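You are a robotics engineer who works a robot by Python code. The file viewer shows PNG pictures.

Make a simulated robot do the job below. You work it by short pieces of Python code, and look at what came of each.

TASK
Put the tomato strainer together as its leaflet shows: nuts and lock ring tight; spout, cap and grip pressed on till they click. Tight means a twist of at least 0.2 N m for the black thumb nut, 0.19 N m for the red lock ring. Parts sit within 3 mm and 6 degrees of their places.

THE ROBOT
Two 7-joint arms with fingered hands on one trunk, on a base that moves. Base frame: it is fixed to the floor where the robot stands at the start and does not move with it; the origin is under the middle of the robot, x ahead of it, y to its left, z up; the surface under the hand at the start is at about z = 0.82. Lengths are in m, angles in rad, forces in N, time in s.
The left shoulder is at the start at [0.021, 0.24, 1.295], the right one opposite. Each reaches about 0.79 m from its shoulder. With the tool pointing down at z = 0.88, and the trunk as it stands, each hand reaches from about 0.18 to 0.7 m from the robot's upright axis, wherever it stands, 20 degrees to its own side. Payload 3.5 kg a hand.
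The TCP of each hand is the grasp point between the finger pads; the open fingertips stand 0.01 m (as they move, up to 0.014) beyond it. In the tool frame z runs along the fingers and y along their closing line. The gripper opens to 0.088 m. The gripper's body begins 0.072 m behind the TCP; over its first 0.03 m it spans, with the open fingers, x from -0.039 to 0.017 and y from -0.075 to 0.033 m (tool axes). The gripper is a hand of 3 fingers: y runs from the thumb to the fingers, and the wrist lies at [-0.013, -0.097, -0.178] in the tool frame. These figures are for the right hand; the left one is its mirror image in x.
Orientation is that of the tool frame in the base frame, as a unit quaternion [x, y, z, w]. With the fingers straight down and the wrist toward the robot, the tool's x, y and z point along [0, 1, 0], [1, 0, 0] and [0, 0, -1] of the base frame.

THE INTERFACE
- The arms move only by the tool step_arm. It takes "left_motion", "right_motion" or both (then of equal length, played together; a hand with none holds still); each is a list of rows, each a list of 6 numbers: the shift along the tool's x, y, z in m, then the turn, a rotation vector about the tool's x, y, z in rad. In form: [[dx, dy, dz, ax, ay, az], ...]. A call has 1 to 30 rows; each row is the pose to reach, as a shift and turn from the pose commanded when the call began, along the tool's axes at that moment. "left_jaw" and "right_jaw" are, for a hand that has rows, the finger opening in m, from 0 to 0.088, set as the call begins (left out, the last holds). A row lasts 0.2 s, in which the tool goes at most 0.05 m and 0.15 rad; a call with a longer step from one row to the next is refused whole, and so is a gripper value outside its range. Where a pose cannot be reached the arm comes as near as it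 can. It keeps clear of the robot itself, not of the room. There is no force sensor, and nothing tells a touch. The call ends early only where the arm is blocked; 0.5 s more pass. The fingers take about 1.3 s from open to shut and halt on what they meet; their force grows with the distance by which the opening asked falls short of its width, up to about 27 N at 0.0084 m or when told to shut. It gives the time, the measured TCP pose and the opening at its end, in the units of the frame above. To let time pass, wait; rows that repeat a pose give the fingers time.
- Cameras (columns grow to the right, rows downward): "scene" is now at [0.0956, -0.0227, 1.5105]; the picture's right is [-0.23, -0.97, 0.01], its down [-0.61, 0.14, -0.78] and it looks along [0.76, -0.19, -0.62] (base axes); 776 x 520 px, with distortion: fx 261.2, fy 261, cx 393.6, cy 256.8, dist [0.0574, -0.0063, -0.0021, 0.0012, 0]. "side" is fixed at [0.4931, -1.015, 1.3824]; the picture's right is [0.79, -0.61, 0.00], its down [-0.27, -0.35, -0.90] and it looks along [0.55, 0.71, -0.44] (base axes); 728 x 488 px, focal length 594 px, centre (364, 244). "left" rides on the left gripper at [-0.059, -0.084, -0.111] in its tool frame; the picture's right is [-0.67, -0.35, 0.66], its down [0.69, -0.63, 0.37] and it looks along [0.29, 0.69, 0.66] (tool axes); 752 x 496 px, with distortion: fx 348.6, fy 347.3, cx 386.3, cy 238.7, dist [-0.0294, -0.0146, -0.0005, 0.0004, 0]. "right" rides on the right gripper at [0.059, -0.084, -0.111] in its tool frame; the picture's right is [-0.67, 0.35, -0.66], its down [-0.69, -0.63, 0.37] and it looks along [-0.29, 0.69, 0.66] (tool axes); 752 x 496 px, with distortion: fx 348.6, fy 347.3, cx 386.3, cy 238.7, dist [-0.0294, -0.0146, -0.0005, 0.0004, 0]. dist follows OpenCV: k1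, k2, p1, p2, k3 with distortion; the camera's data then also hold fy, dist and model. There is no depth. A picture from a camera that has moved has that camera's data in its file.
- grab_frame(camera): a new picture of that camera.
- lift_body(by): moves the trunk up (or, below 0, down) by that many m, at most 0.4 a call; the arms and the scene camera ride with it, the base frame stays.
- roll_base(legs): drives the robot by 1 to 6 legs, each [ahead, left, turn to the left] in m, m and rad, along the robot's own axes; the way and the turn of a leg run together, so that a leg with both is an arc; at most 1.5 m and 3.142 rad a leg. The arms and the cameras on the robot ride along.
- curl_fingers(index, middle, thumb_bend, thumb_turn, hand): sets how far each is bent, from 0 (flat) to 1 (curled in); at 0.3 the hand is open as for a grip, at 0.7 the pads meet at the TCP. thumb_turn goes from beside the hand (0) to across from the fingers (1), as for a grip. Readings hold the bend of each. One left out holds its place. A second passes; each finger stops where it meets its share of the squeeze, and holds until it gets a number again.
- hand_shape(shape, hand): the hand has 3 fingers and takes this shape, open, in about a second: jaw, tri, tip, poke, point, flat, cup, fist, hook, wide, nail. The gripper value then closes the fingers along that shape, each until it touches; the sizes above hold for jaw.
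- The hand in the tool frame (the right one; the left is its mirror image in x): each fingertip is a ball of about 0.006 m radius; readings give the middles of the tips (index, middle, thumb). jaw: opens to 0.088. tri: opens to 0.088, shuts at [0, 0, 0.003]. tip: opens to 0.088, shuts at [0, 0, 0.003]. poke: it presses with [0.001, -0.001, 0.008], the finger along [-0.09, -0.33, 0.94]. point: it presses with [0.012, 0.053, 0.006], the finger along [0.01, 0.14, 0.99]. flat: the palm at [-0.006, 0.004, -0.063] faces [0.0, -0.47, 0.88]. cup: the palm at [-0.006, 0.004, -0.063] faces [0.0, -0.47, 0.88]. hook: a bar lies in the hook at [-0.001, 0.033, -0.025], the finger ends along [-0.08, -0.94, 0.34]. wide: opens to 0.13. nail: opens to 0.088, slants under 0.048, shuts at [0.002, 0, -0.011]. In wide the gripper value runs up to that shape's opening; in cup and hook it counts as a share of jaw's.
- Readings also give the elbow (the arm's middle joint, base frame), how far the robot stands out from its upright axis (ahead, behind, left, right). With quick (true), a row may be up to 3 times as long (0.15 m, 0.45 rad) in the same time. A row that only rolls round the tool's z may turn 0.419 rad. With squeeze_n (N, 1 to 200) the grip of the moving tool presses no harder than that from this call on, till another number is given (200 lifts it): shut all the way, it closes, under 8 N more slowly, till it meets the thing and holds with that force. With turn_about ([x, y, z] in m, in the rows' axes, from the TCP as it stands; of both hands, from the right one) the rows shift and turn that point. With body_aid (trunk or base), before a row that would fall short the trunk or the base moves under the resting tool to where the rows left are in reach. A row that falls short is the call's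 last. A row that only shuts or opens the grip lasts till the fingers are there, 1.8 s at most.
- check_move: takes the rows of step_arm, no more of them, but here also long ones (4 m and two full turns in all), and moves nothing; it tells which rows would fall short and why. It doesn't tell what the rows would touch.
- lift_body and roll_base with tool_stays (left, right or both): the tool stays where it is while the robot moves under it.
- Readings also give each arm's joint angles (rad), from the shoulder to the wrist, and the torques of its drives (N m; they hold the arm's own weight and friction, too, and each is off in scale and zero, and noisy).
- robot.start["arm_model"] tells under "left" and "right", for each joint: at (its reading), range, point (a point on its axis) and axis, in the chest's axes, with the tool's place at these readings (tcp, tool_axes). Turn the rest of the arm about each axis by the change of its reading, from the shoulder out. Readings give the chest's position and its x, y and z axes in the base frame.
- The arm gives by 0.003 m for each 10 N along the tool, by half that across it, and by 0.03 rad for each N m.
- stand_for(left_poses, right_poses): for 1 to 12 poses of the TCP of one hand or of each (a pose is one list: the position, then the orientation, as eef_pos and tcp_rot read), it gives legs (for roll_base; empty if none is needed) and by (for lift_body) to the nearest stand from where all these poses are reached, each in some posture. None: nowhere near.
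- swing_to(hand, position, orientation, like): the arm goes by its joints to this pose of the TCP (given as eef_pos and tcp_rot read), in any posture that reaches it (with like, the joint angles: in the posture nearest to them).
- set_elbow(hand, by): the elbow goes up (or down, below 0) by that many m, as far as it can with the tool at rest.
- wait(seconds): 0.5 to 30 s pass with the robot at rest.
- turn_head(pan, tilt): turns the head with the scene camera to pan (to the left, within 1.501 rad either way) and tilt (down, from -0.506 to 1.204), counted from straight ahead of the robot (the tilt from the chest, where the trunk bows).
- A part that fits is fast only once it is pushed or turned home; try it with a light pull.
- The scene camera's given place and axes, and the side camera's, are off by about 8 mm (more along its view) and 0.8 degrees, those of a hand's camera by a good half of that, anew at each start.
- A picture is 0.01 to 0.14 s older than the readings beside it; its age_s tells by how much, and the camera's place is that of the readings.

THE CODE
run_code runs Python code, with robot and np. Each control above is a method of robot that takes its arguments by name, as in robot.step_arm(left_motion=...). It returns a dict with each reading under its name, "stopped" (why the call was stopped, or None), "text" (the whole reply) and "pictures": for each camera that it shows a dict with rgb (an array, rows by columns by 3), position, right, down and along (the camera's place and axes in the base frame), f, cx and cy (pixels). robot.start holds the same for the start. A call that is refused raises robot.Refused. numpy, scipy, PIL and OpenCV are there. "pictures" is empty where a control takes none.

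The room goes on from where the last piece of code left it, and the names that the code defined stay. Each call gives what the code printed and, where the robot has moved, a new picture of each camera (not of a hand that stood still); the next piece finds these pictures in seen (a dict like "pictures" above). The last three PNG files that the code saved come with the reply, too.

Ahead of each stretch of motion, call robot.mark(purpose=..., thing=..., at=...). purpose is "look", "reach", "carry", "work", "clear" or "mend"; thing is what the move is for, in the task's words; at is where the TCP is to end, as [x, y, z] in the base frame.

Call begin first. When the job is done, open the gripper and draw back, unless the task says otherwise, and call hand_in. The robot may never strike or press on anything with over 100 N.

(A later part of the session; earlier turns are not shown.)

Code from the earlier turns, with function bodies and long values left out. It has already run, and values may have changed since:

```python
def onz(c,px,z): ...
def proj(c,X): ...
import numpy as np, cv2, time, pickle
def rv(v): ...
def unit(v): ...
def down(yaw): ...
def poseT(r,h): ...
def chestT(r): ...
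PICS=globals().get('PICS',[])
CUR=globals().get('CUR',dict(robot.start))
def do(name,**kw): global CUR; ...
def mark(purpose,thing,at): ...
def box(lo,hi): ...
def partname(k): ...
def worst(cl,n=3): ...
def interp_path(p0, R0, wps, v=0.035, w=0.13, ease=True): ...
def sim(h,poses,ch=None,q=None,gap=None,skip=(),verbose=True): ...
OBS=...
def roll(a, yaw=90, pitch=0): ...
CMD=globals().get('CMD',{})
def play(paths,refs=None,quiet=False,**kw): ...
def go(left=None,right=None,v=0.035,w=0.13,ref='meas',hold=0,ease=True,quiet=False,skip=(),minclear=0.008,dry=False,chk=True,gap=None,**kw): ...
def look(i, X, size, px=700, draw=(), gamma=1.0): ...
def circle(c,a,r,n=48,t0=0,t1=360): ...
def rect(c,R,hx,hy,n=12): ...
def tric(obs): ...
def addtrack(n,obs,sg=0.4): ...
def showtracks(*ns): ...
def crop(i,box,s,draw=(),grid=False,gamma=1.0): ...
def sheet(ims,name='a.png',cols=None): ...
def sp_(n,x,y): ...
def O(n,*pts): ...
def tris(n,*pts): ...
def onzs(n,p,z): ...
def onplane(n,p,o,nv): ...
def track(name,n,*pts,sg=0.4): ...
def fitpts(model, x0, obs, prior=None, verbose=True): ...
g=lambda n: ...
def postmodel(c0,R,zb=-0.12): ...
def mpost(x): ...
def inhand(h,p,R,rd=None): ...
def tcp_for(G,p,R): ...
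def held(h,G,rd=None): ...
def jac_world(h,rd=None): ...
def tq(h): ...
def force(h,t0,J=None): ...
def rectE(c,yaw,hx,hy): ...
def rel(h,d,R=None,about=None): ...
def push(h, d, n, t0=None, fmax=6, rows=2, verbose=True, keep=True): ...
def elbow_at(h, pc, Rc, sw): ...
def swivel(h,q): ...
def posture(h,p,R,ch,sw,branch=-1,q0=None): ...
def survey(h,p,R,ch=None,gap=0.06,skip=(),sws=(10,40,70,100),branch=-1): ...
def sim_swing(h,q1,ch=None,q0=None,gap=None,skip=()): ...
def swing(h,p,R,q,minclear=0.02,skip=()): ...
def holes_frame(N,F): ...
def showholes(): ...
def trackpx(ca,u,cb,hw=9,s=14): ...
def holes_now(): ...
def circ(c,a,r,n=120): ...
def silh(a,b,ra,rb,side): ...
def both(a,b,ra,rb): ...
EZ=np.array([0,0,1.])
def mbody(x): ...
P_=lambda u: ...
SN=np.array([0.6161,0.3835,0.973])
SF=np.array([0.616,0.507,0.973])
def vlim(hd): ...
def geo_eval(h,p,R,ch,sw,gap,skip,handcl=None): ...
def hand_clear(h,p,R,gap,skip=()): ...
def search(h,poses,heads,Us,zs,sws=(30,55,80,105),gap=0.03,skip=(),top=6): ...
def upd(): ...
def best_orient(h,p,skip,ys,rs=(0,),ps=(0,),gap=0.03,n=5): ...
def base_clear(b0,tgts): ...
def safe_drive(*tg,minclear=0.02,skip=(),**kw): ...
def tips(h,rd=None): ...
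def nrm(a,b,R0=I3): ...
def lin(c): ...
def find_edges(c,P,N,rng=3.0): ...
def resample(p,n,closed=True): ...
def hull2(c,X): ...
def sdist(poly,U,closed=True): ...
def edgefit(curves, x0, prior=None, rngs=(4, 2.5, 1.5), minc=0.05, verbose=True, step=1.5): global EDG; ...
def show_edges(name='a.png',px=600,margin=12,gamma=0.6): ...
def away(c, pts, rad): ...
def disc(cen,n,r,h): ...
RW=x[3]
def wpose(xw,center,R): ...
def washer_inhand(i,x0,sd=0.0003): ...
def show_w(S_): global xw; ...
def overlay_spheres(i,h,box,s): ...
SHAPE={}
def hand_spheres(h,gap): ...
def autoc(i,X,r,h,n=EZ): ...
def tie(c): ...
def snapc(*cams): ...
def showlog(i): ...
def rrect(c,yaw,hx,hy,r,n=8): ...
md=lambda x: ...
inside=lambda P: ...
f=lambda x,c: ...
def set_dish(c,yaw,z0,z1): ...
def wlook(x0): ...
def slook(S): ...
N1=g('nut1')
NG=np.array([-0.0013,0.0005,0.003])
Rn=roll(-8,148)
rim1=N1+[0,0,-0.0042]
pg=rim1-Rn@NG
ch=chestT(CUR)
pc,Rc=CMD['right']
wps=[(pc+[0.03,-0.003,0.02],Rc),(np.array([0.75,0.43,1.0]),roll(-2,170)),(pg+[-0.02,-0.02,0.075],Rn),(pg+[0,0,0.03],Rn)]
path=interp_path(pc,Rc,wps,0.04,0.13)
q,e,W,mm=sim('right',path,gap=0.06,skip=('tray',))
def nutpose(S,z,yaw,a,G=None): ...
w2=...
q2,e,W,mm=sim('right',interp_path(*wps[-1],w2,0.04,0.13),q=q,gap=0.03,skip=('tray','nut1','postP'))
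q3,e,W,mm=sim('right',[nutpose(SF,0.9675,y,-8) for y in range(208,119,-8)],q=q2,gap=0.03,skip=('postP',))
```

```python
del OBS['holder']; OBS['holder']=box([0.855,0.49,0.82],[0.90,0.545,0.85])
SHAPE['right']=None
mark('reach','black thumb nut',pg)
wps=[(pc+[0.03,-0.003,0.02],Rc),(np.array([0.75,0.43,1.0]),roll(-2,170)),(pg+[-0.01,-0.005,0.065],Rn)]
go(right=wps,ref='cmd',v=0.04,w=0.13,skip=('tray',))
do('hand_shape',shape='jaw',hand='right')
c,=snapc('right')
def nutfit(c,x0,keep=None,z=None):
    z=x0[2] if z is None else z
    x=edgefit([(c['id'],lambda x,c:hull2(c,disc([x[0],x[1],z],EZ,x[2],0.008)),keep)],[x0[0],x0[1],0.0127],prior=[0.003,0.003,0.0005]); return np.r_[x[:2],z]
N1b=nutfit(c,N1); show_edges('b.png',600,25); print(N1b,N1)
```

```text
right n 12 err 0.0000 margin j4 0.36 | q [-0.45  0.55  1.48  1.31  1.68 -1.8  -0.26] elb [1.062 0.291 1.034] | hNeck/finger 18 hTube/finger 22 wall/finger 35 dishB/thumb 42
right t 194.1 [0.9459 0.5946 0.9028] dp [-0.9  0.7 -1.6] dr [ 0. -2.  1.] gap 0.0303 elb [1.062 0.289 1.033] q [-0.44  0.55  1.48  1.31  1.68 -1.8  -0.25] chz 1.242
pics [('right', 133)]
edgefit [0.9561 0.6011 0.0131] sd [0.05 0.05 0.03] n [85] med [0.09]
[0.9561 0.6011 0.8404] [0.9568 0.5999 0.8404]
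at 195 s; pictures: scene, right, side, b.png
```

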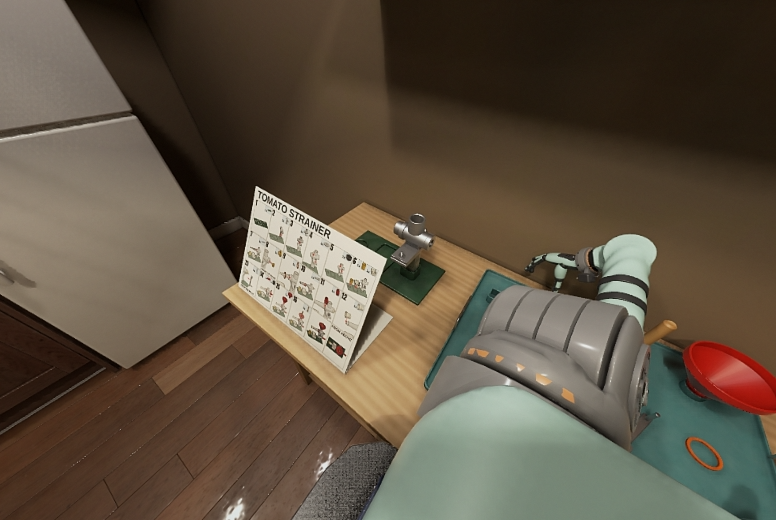

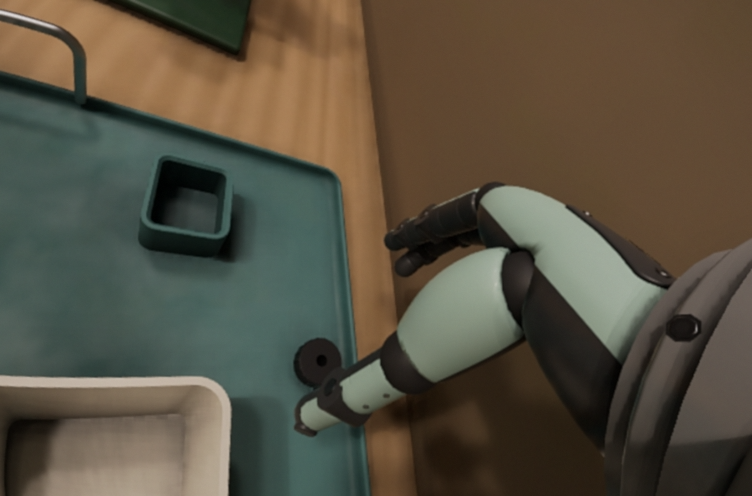

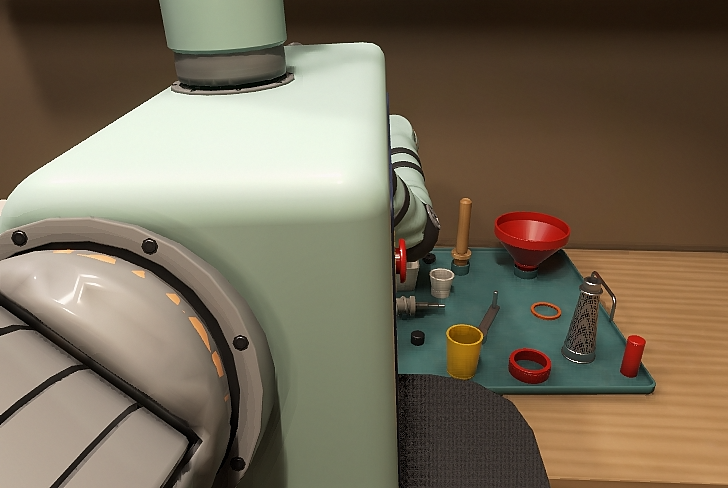

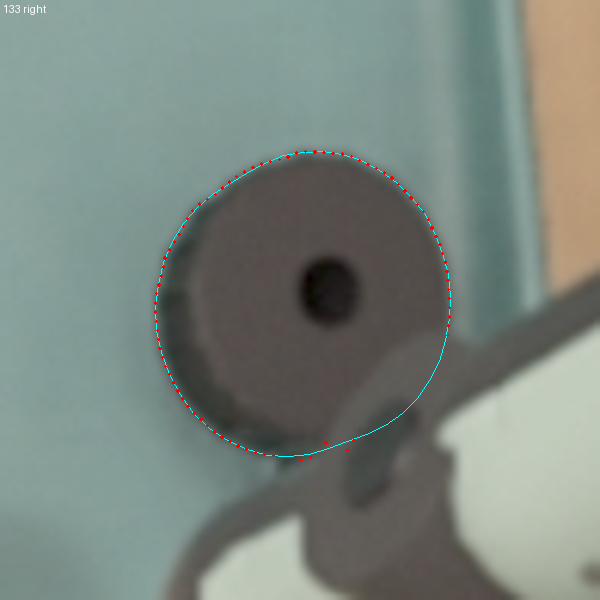

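```python
N1=np.array([0.9564,0.6006,0.8404]); Rn=roll(-8,153); pg=N1+[0,0,-0.004]-Rn@NG
p,R=poseT(CUR,'right'); pc,Rc=CMD['right']
go(right=[(pg+[0.0005,0,0.03],Rn),(pg+[0.0005,0,0.001],Rn)],ref='cmd',v=0.014,w=0.08,right_jaw=0.038,skip=('tray','nut1','table'),minclear=0.005)
c,=snapc('right'); p,R=poseT(CUR,'right'); print(CUR['right_fingertips'])
n=nutfit(c,N1,away(c,tips('right'),0.008)); show_edges('b.png',700,45); print(n,R.T@(n+[0,0,-0.004]-p))
```

```text
right n 6 err 0.0000 margin j1 0.72 | q [-0.37  0.59  1.49  1.02  1.62 -1.72 -0.58] elb [1.042 0.303 1.032] | wall/finger 26 dishB/thumb 30 dishC1/thumb 31 dishA/thumb 43
right t 196.7 [0.9564 0.5995 0.8406] dp [-0.6 -0.1  0. ] dr [ 6. -4.  5.] gap 0.037 elb [1.043 0.3   1.035] q [-0.39  0.59  1.48  1.02  1.63 -1.71 -0.58] chz 1.241
pics [('right', 134)]
[[0.0048, 0.0243, 0.0042], [-0.0084, 0.0227, 0.0036], [0.0002, -0.0262, 0.0029]]
edgefit [0.9555 0.5988 0.0133] sd [0.04 0.04 0.03] n [92] med [0.19]
[0.9555 0.5988 0.8404] [-0.0014  0.0016  0.0051]
at 197 s; pictures: scene, right, side, b.png
```

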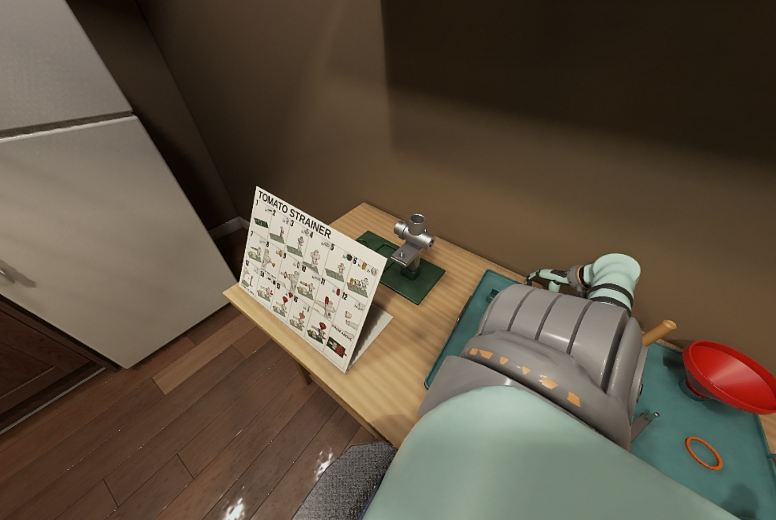

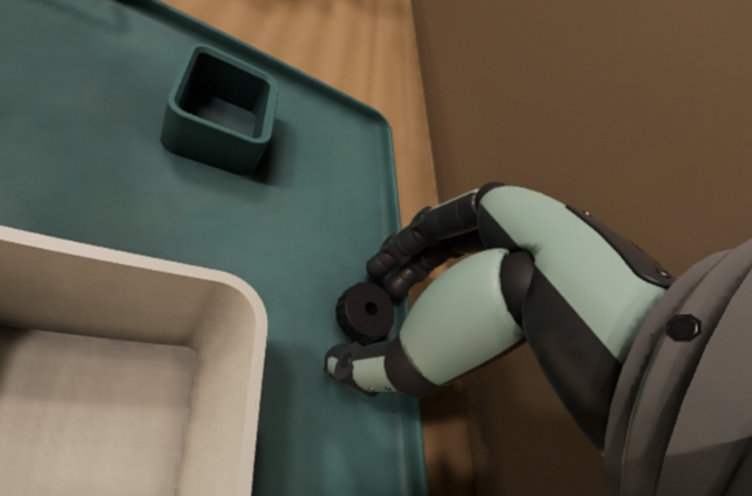

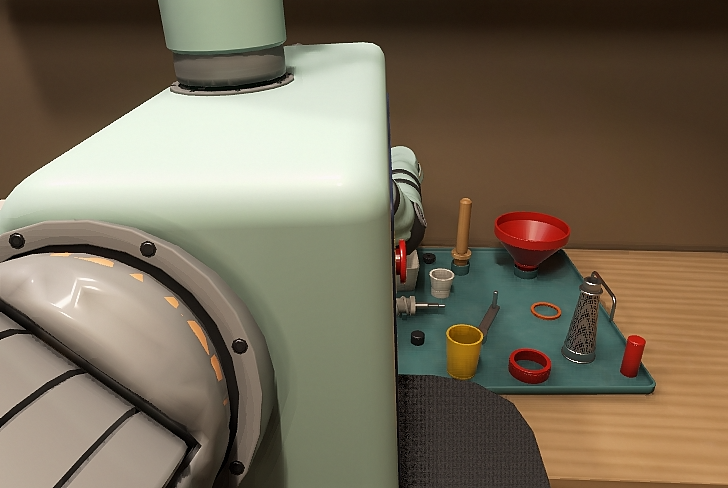

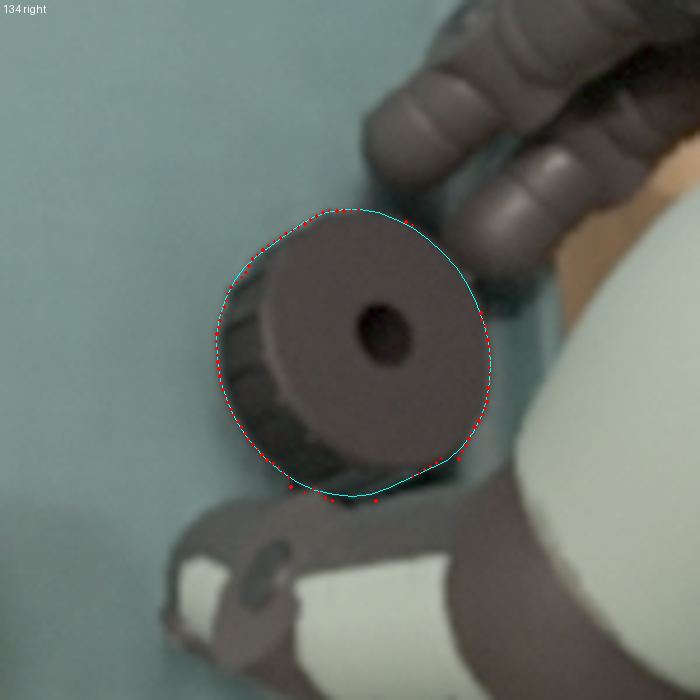

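```python
pc,Rc=CMD['right']; p1=pc+Rc@[0,0.0016,0.0013]
play({'right':[(p1,Rc)]*5},right_jaw=0.0,squeeze_n=10)
print(CUR['right_fingertips'])
mark('carry','black thumb nut',nutpose(SF,0.978,205,-8)[0])
go(right=[(p1+[0,0,0.04],Rc)],ref='cmd',v=0.015,chk=False)
c,=snapc('right'); print(CUR['right_fingertips'])
def nut_inhand(c,x0,h='right',verbose=True):
    # x: top centre in tool (3), axis tilt (2)
    t,T=poseT(c['rd'],h); tp=[t+T@np.array(a) for a in c['rd'][h+'_fingertips']]
    ax=lambda x: -T@unit([x[3],x[4],1])
    f=lambda x,c: hull2(c,disc(t+T@x[:3],ax(x),0.0131,0.008))
    fh=lambda x,c: proj(c,circle(t+T@x[:3],ax(x),0.0031,32))
    th=[t+T@np.array([0,y,z]) for y,z in((-0.021,0.003),(-0.024,-0.004),(-0.028,-0.012),(-0.032,-0.02))]
    k=lambda P: away(c,tp,0.0075)(P)&away(c,th,0.0085)(P)
    return edgefit([(c['id'],f,k),(c['id'],fh,None)],x0,prior=[.003,.003,.001,.1,.1],rngs=(5,3,1.5),minc=0.04,verbose=verbose)
up=Rn.T@EZ; xn0=np.r_[np.array([-0.0014,-0.0005,0.0038])+0.004*up,up[0]/up[2],up[1]/up[2]]; print(xn0)
xn=nut_inhand(c,xn0); show_edges('b.png',700,30)
```

```text
right t 198.2 [0.9555 0.6006 0.8383] dp [ 0.   0.4 -1. ] dr [-0. -4.  4.] gap 0.0188 elb [1.043 0.303 1.034] q [-0.38  0.59  1.47  1.02  1.62 -1.71 -0.58] chz 1.242
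[[0.0059, 0.0147, 0.0027], [-0.0088, 0.0137, 0.0033], [-0.0001, -0.0171, 0.0023]]
right t 199.8 [0.9541 0.598  0.8777] dp [-1.4 -2.2 -1.6] dr [-3. -5. -0.] gap 0.019 elb [1.056 0.303 1.039] q [-0.42  0.59  1.49  1.15  1.69 -1.81 -0.43] chz 1.242
pics [('right', 135)]
[[0.0059, 0.0147, 0.0027], [-0.0091, 0.0153, 0.0033], [-0.0001, -0.0171, 0.0023]]
[-0.0008 -0.0005 -0.0002 -0.1405  0.    ]
edgefit [-0.0003 -0.0018 -0.0048 -0.1042 -0.034 ] sd [ 0.18  0.26  0.36 10.93 19.99] n [49, 26] med [0.28, 0.3]
at 200 s; pictures: scene, right, side, b.png
```

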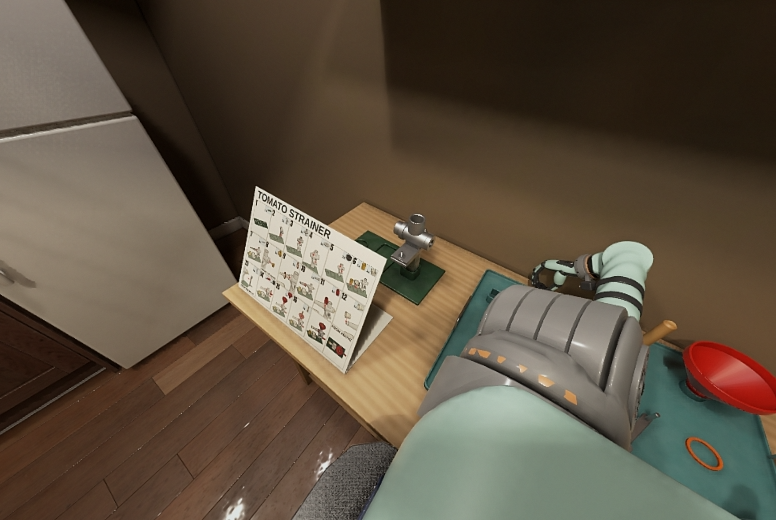

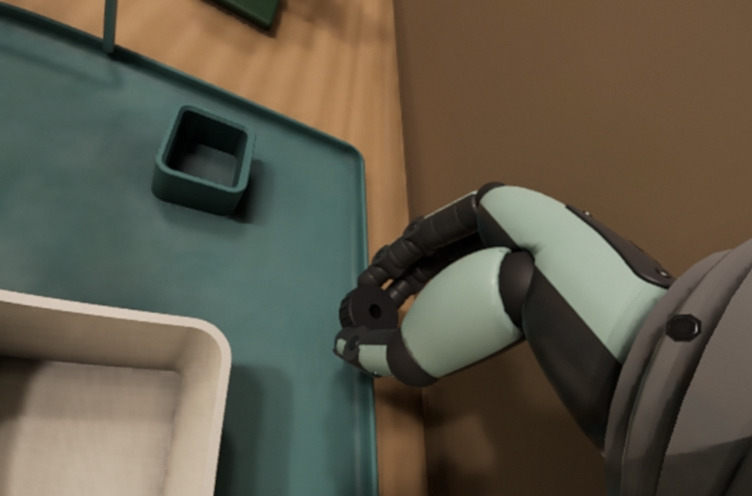

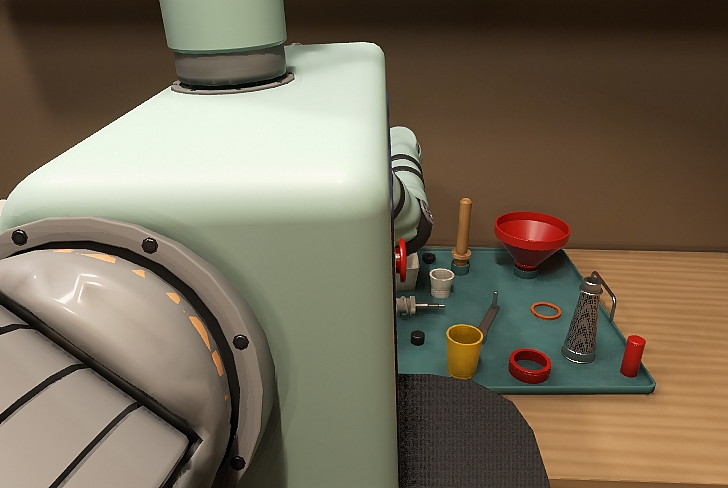

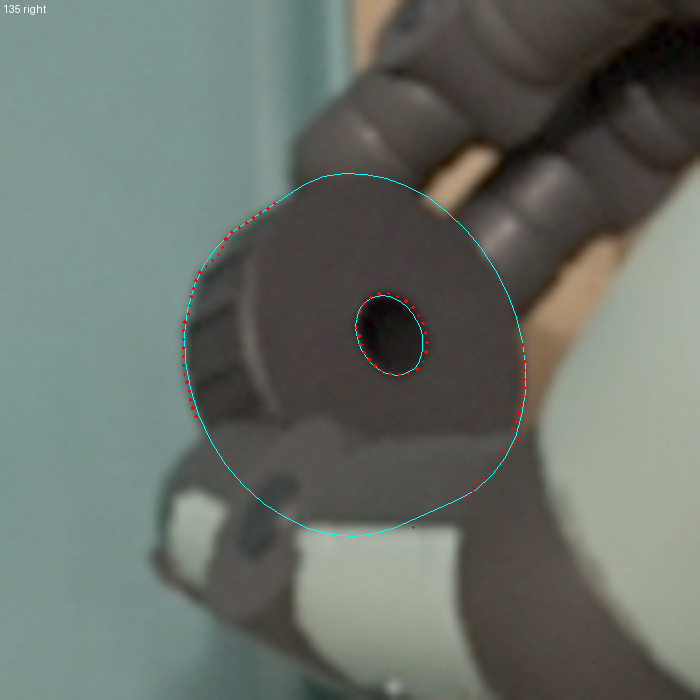

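```python
def npose(S,zb,yaw,a,top,ax,pt=0):
    # TCP pose that puts the nut's bottom centre over S at height zb
    R=roll(a,yaw,pt); return np.r_[S[:2],zb]-R@(top+0.0142*ax),R
ntop=np.array([-0.001,-0.0008,-0.0035]); nax=unit([-0.12,-0.015,1])
pc,Rc=CMD['right']; ph,Rh=npose(SF,0.980,200,-7,ntop,nax)
wps=[(pc+[-0.02,-0.01,0.04],Rc),(np.array([0.73,0.53,1.01]),roll(-7,190)),(ph+[0.015,0.003,0.018],Rh),(ph,Rh)]
go(right=wps,ref='cmd',v=0.035,w=0.12,skip=('tray','nut1'),minclear=0.006)
del OBS['nut1']
def nlook(S,size=0.075):
    c,=snapc('right'); p,R=poseT(CUR,'right'); T_=p+R@ntop; B_=T_+R@nax*0.0142
    sheet([look(c,B_,size,800,draw=[circle(S,EZ,0.0028),circle(np.r_[S[:2],0.9572],EZ,RW),circle(T_,R@nax,0.0031),circle(B_,R@nax,0.0031)],gamma=0.6),look(c,B_,size,800,gamma=0.6)],'a.png')
    print('bottom',B_,B_-S,'axis',R@nax,'tips',CUR['right_fingertips']); return B_
B_=nlook(SF)
```

```text
right n 13 err 0.0000 margin j1 0.71 | q [ 0.1   0.96  0.76  1.22  1.96 -2.06 -0.2 ] elb [0.887 0.373 1.085] | hCollar/finger 19 hTube/finger 20 hNeck/finger 20 postP/finger 25
right t 203.4 [0.6158 0.5046 0.9893] dp [ 0.2 -0.8 -1.5] dr [ 2.  2. -4.] gap 0.0182 elb [0.889 0.373 1.088] q [ 0.08  0.96  0.76  1.24  1.97 -2.05 -0.2 ] chz 1.243
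pics [('right', 136)]
bottom [0.6158 0.5049 0.977 ] [-0.0002 -0.0021  0.004 ] axis [ 0.018   0.0011 -0.9998] tips [[0.0052, 0.0125, 0.0026], [-0.0089, 0.0139, 0.0027], [-0.0001, -0.0171, 0.0023]]
at 203 s; pictures: scene, right, side, a.png
```

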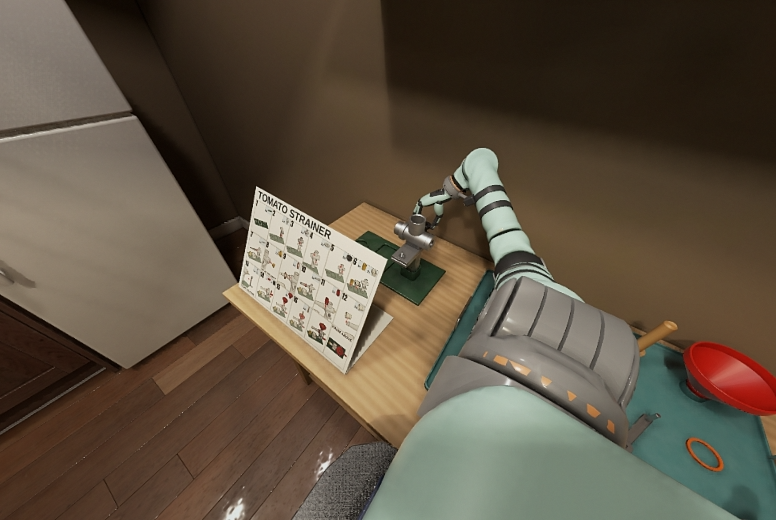

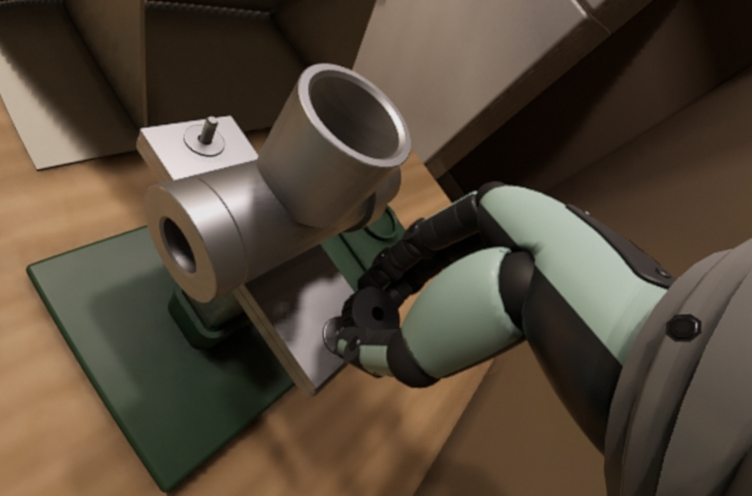

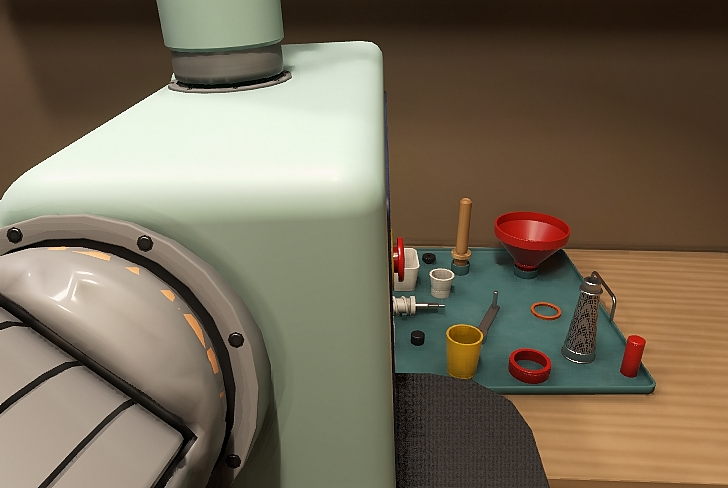

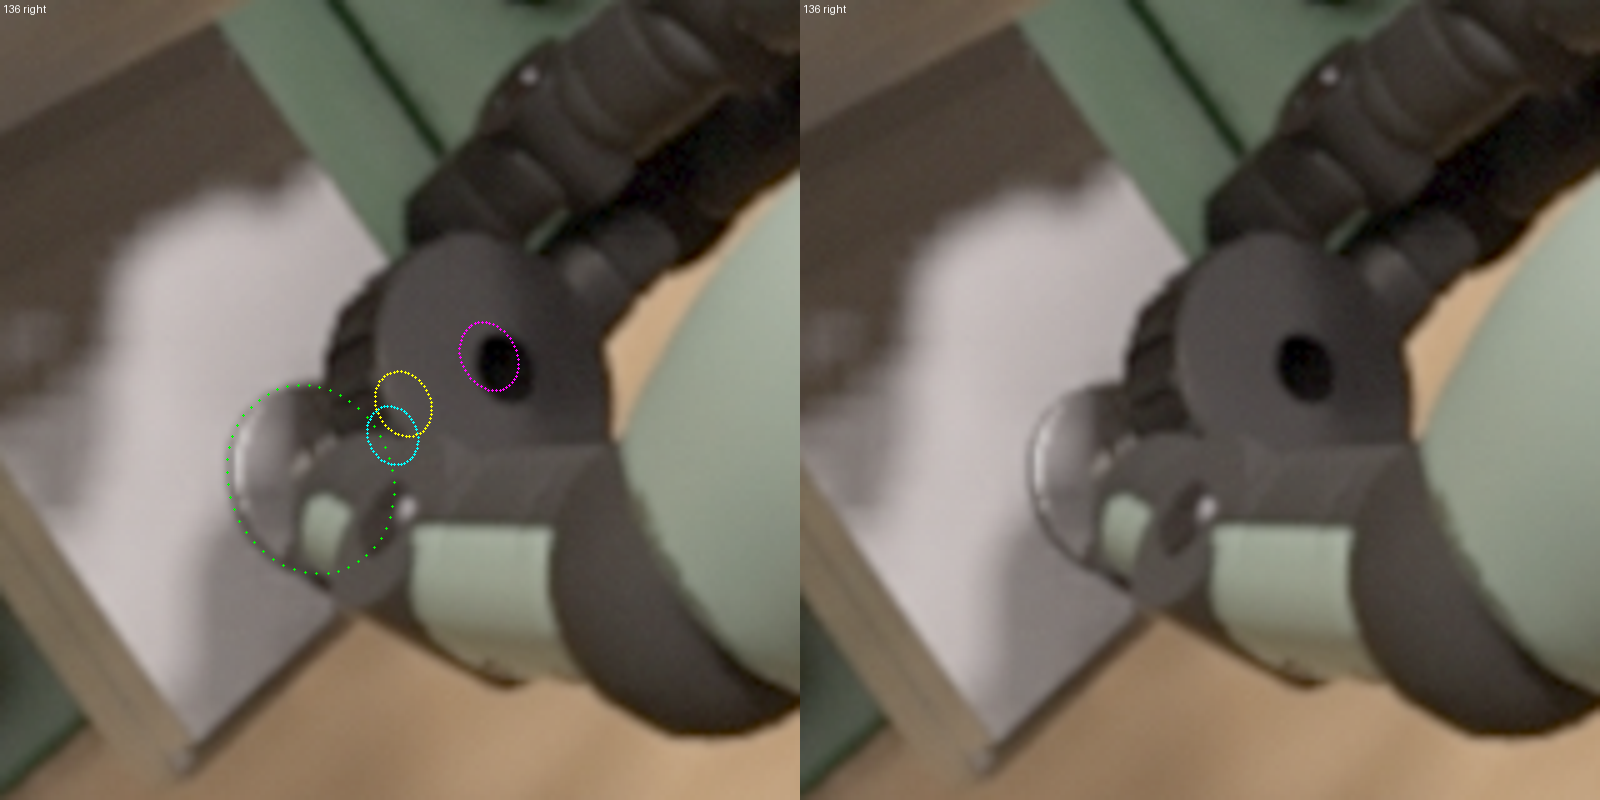

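```python
c=PICS[136]; t,T=poseT(c['rd'],'right')
ax_=lambda x:-T@unit([x[3],x[4],1])
def mn(x):
    top=t+T@x[:3]; a=ax_(x); cl=lambda P:np.r_[P,P[:1]]
    return {'top':cl(circle(top,a,0.0131,64)),'bot':cl(circle(top-a*0.008,a,0.0131,64)),'hole':top}
obs=[('top',o) for o in O('a',(1176,340),(1180,300),(1205,252),(1260,233),(1330,253),(1375,300),(1402,350),(1412,410),(1184,390),(1205,432))]+[('bot',o) for o in O('a',(1126,365),(1133,320),(1160,283),(1128,400))]+[('hole',O('a',(1305,368))[0])]
xn=fitpts(mn,np.r_[ntop,-0.12,-0.015],obs,prior=[.005,.005,.005,.2,.2])
M=mn(xn)
sheet([look(c,t,0.06,800,draw=[M['top'],M['bot']],gamma=0.5),look(135,poseT(PICS[135]['rd'],'right')[0],0.06,800,gamma=0.5)],'b.png')
sheet([look(c,SN-[0,0,0.008],0.05,700,draw=[circle(SN,EZ,0.0028),circle(np.r_[SN[:2],0.9572],EZ,RW)],gamma=0.8)],'c.png')
```

```text
fit [-0.0026 -0.0007 -0.0031 -0.0975 -0.0929] sd [ 0.47  0.77  1.02 14.2  15.85] res [ 0.1  0.1  0.3 -0.4  0.2 -0.2 -0.  -0.2  0.3 -0.1 -0.3  0.2  0.1 -0.1 -1.  -0.1]
at 203 s; pictures: b.png, c.png
```

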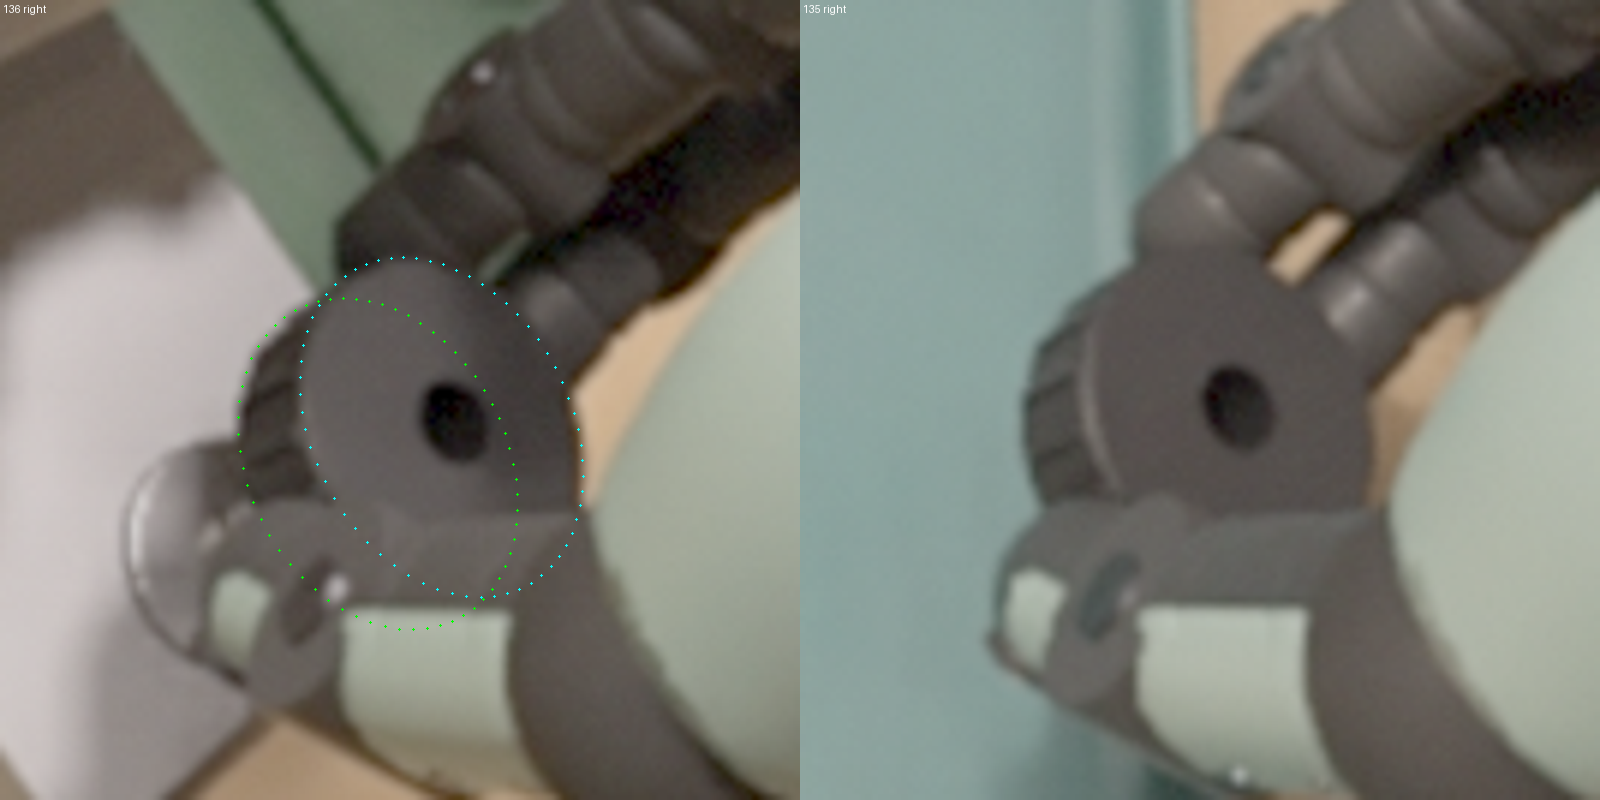

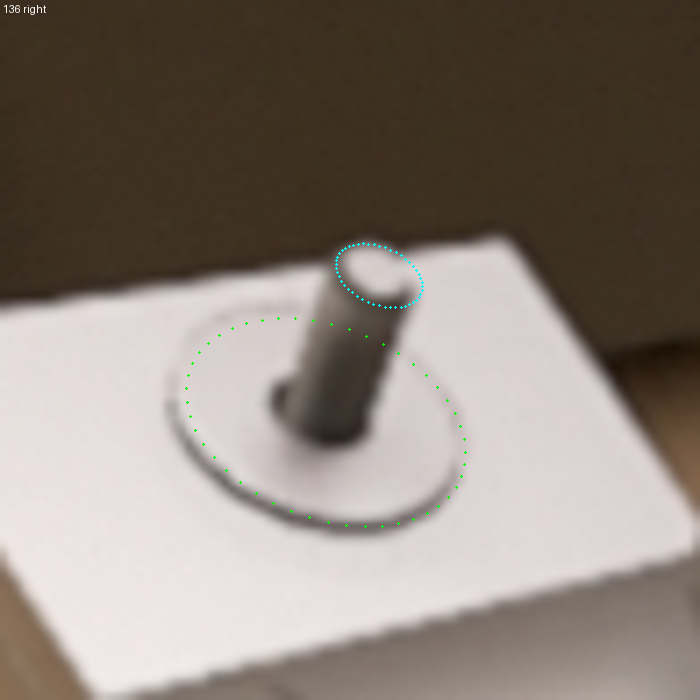

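```python
ntop=xn[:3].copy(); nax=unit([xn[3],xn[4],1])
def level(R,ax):
    a=R@ax; v=np.cross(a,-EZ); return rv(unit(v)*np.arcsin(np.linalg.norm(v)))@R
def npose2(S,zb,yaw):
    R=level(down(yaw),nax); return np.r_[S[:2],zb]-R@(ntop+0.0142*nax),R
p,R=poseT(CUR,'right'); pc,Rc=CMD['right']
p1,R1=npose2(SF,0.9755,200); off=(pc-p)*0.7
print(p1,off,worst(hand_clear('right',p1-[0,0,0.015],R1,0.02,('postP',))))
go(right=[(p1+off,R1)],ref='cmd',v=0.004,w=0.04,chk=False)
def nut_inhand(c,x0,h='right',verbose=True):
    t,T=poseT(c['rd'],h)
    ax=lambda x: -T@unit([x[3],x[4],1])
    f=lambda x,c: hull2(c,disc(t+T@x[:3],ax(x),0.0131,0.008))
    ft=lambda x,c: proj(c,circle(t+T@x[:3],ax(x),0.0131,48))
    fh=lambda x,c: proj(c,circle(t+T@x[:3],ax(x),0.0032,32))
    u0=proj(c,t+T@x0[:3]); k=lambda P:P[:,1]<u0[1]+13; k2=lambda P:(P[:,1]<u0[1]+12)&(P[:,0]<u0[0]-12)&(P[:,1]>u0[1]-16)
    return edgefit([(c['id'],f,k),(c['id'],ft,k2),(c['id'],fh,None)],x0,prior=[.003,.003,.0007,.1,.1],rngs=(3,2,1.5),minc=0.03,verbose=verbose)
def nlook(S,size=0.075,fit=True):
    global ntop,nax,xn
    c,=snapc('right'); p,R=poseT(CUR,'right')
    if fit:
        xn=nut_inhand(c,xn); ntop=xn[:3].copy(); nax=unit([xn[3],xn[4],1]); show_edges('b.png',600,20)
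    T_=p+R@ntop; B_=T_+R@nax*0.0142
    sheet([look(c,B_,size,800,draw=[circle(S,EZ,0.0028),circle(np.r_[S[:2],0.9572],EZ,RW),circle(T_,R@nax,0.0031),circle(B_,R@nax,0.0031)],gamma=0.6),look(c,(SN if S is SF else SF)-[0,0,0.008],0.05,800,draw=[circle(SN,EZ,0.0028),circle(SF,EZ,0.0028)],gamma=0.8)],'a.png')
    print('bottom',B_,B_-S,'axis',R@nax,'tips',CUR['right_fingertips']); return B_
B_=nlook(SF)
```

```text
[0.6161 0.5039 0.9869] [0.0002 0.0015 0.0021] hCollar/finger 14 hTube/finger 15 hNeck/finger 19
right t 204.7 [0.6166 0.5054 0.9878] dp [ 0.3  0.  -1.2] dr [ 0. -1.  5.] gap 0.0182 elb [0.896 0.367 1.075] q [ 0.06  0.91  0.83  1.26  1.97 -2.01 -0.27] chz 1.243
pics [('right', 137)]
edgefit [-0.0027 -0.001  -0.0036 -0.0936 -0.0479] sd [0.22 0.34 0.45 7.94 9.84] n [67, 19, 26] med [0.47, 0.27, 0.59]
bottom [0.6162 0.5087 0.9761] [0.0002 0.0017 0.0031] axis [-0.04   -0.0168 -0.9991] tips [[0.0052, 0.0125, 0.0026], [-0.0089, 0.0139, 0.0027], [-0.0001, -0.0171, 0.0023]]
at 205 s; pictures: scene, right, side, b.png, a.png
```

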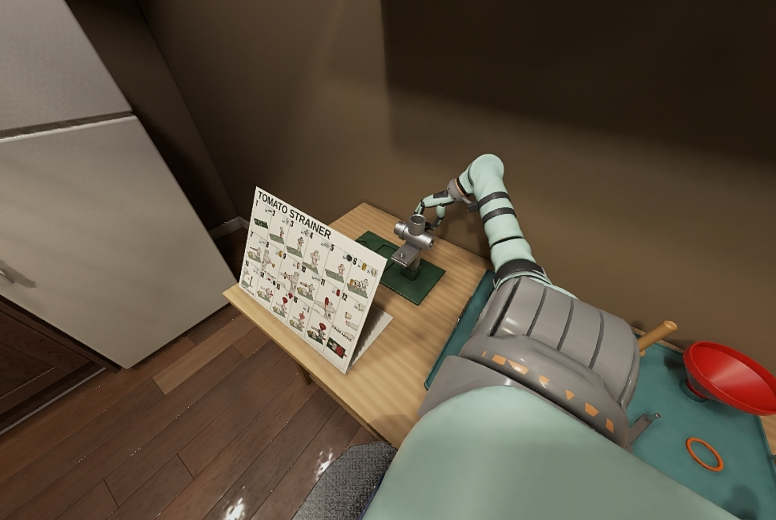

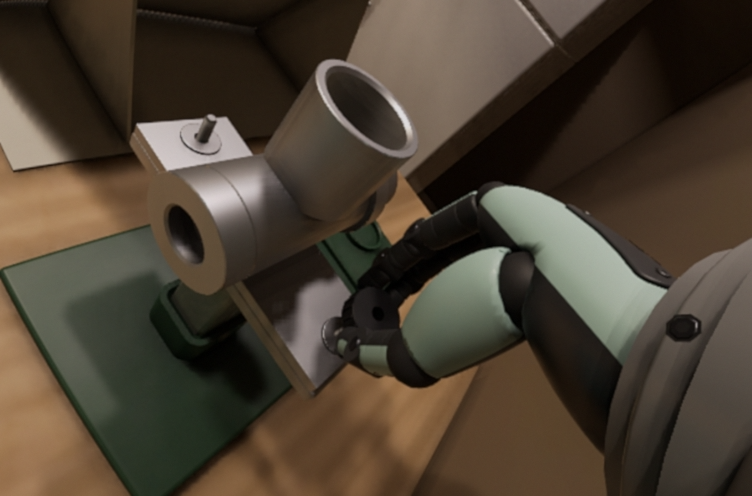

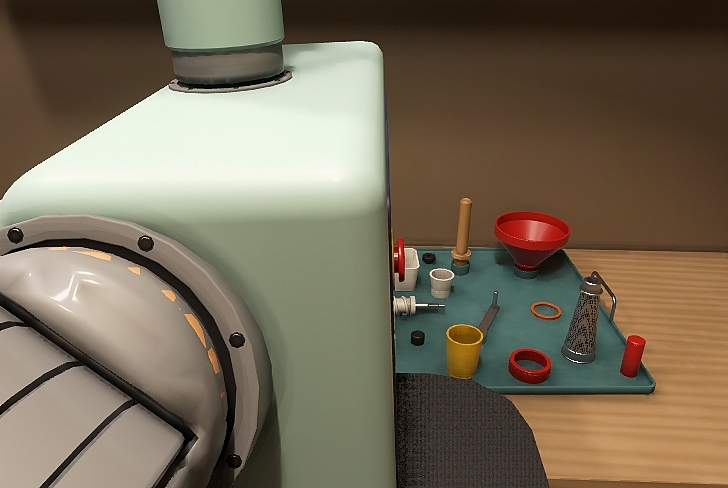

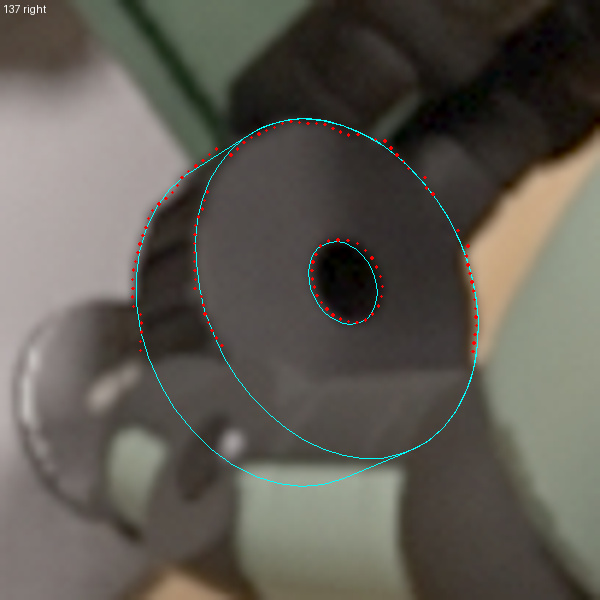

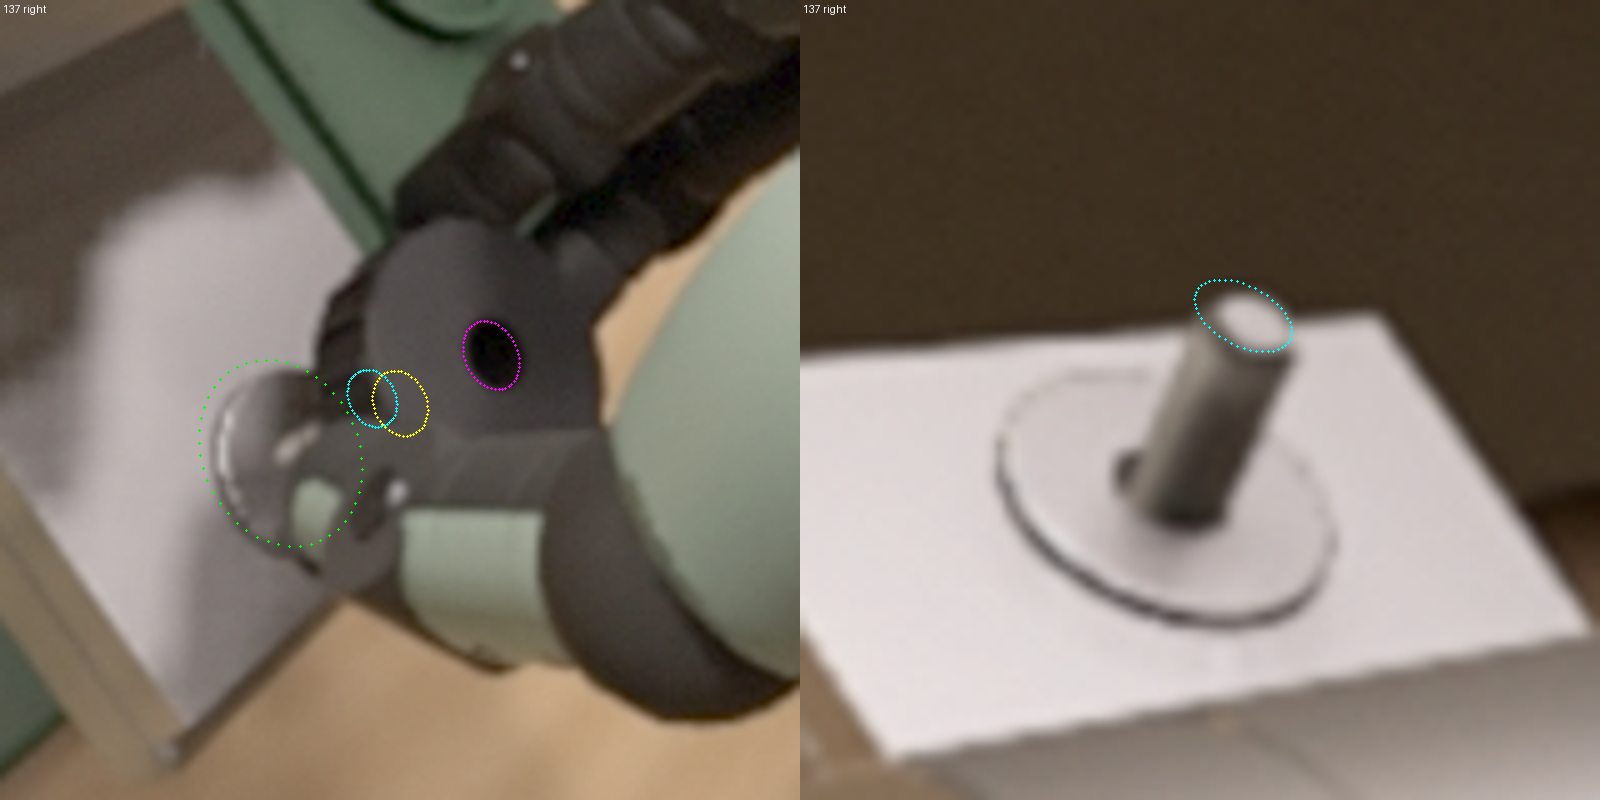

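```python
S_=onzs('a',(385,407),0.973); d=S_-B_; d[2]=0; print(S_,d)
pc,Rc=CMD['right']
go(right=[(pc+d+[0,0,-0.0015],Rc)],ref='cmd',v=0.004,chk=False)
t0=tq('right')
push('right',[0,0,-0.008],4,t0,fmax=3.0,rows=1,keep=False)
B_=nlook(SF)
```

```text
[0.6154 0.5084 0.973 ] [-0.0009 -0.0003  0.    ]
right t 205.3 [0.6147 0.504  0.9861] dp [-0.7 -1.1 -1.4] dr [ 0. -1.  5.] gap 0.0182 elb [0.897 0.367 1.07 ] q [ 0.06  0.9   0.83  1.26  1.96 -2.01 -0.27] chz 1.243
0 moved [-1.1  1.5 -1.8] F [-2.  -0.4 -2. ] gap 0.0182
1 moved [ 0.   0.8 -3.8] F [-0.3 -0.9  0.3] gap 0.0197
2 moved [ 0.2  0.3 -6.8] F [-0.2 -1.6  0.2] gap 0.0193
3 moved [-0.9  1.1 -7.6] F [ 0.9 -0.4  1.4] gap 0.0192
pics [('right', 138)]
edgefit [-0.0021 -0.0016 -0.0044 -0.0718 -0.0572] sd [0.21 0.33 0.45 8.12 9.53] n [70, 20, 26] med [0.44, 0.41, 0.62]
bottom [0.6152 0.5077 0.9678] [-0.0008  0.0007 -0.0052] axis [-0.0226 -0.036  -0.9991] tips [[0.0045, 0.0135, 0.0035], [-0.0089, 0.0139, 0.0027], [0.0017, -0.017, 0.002]]
at 207 s; pictures: scene, right, side, b.png, a.png
```

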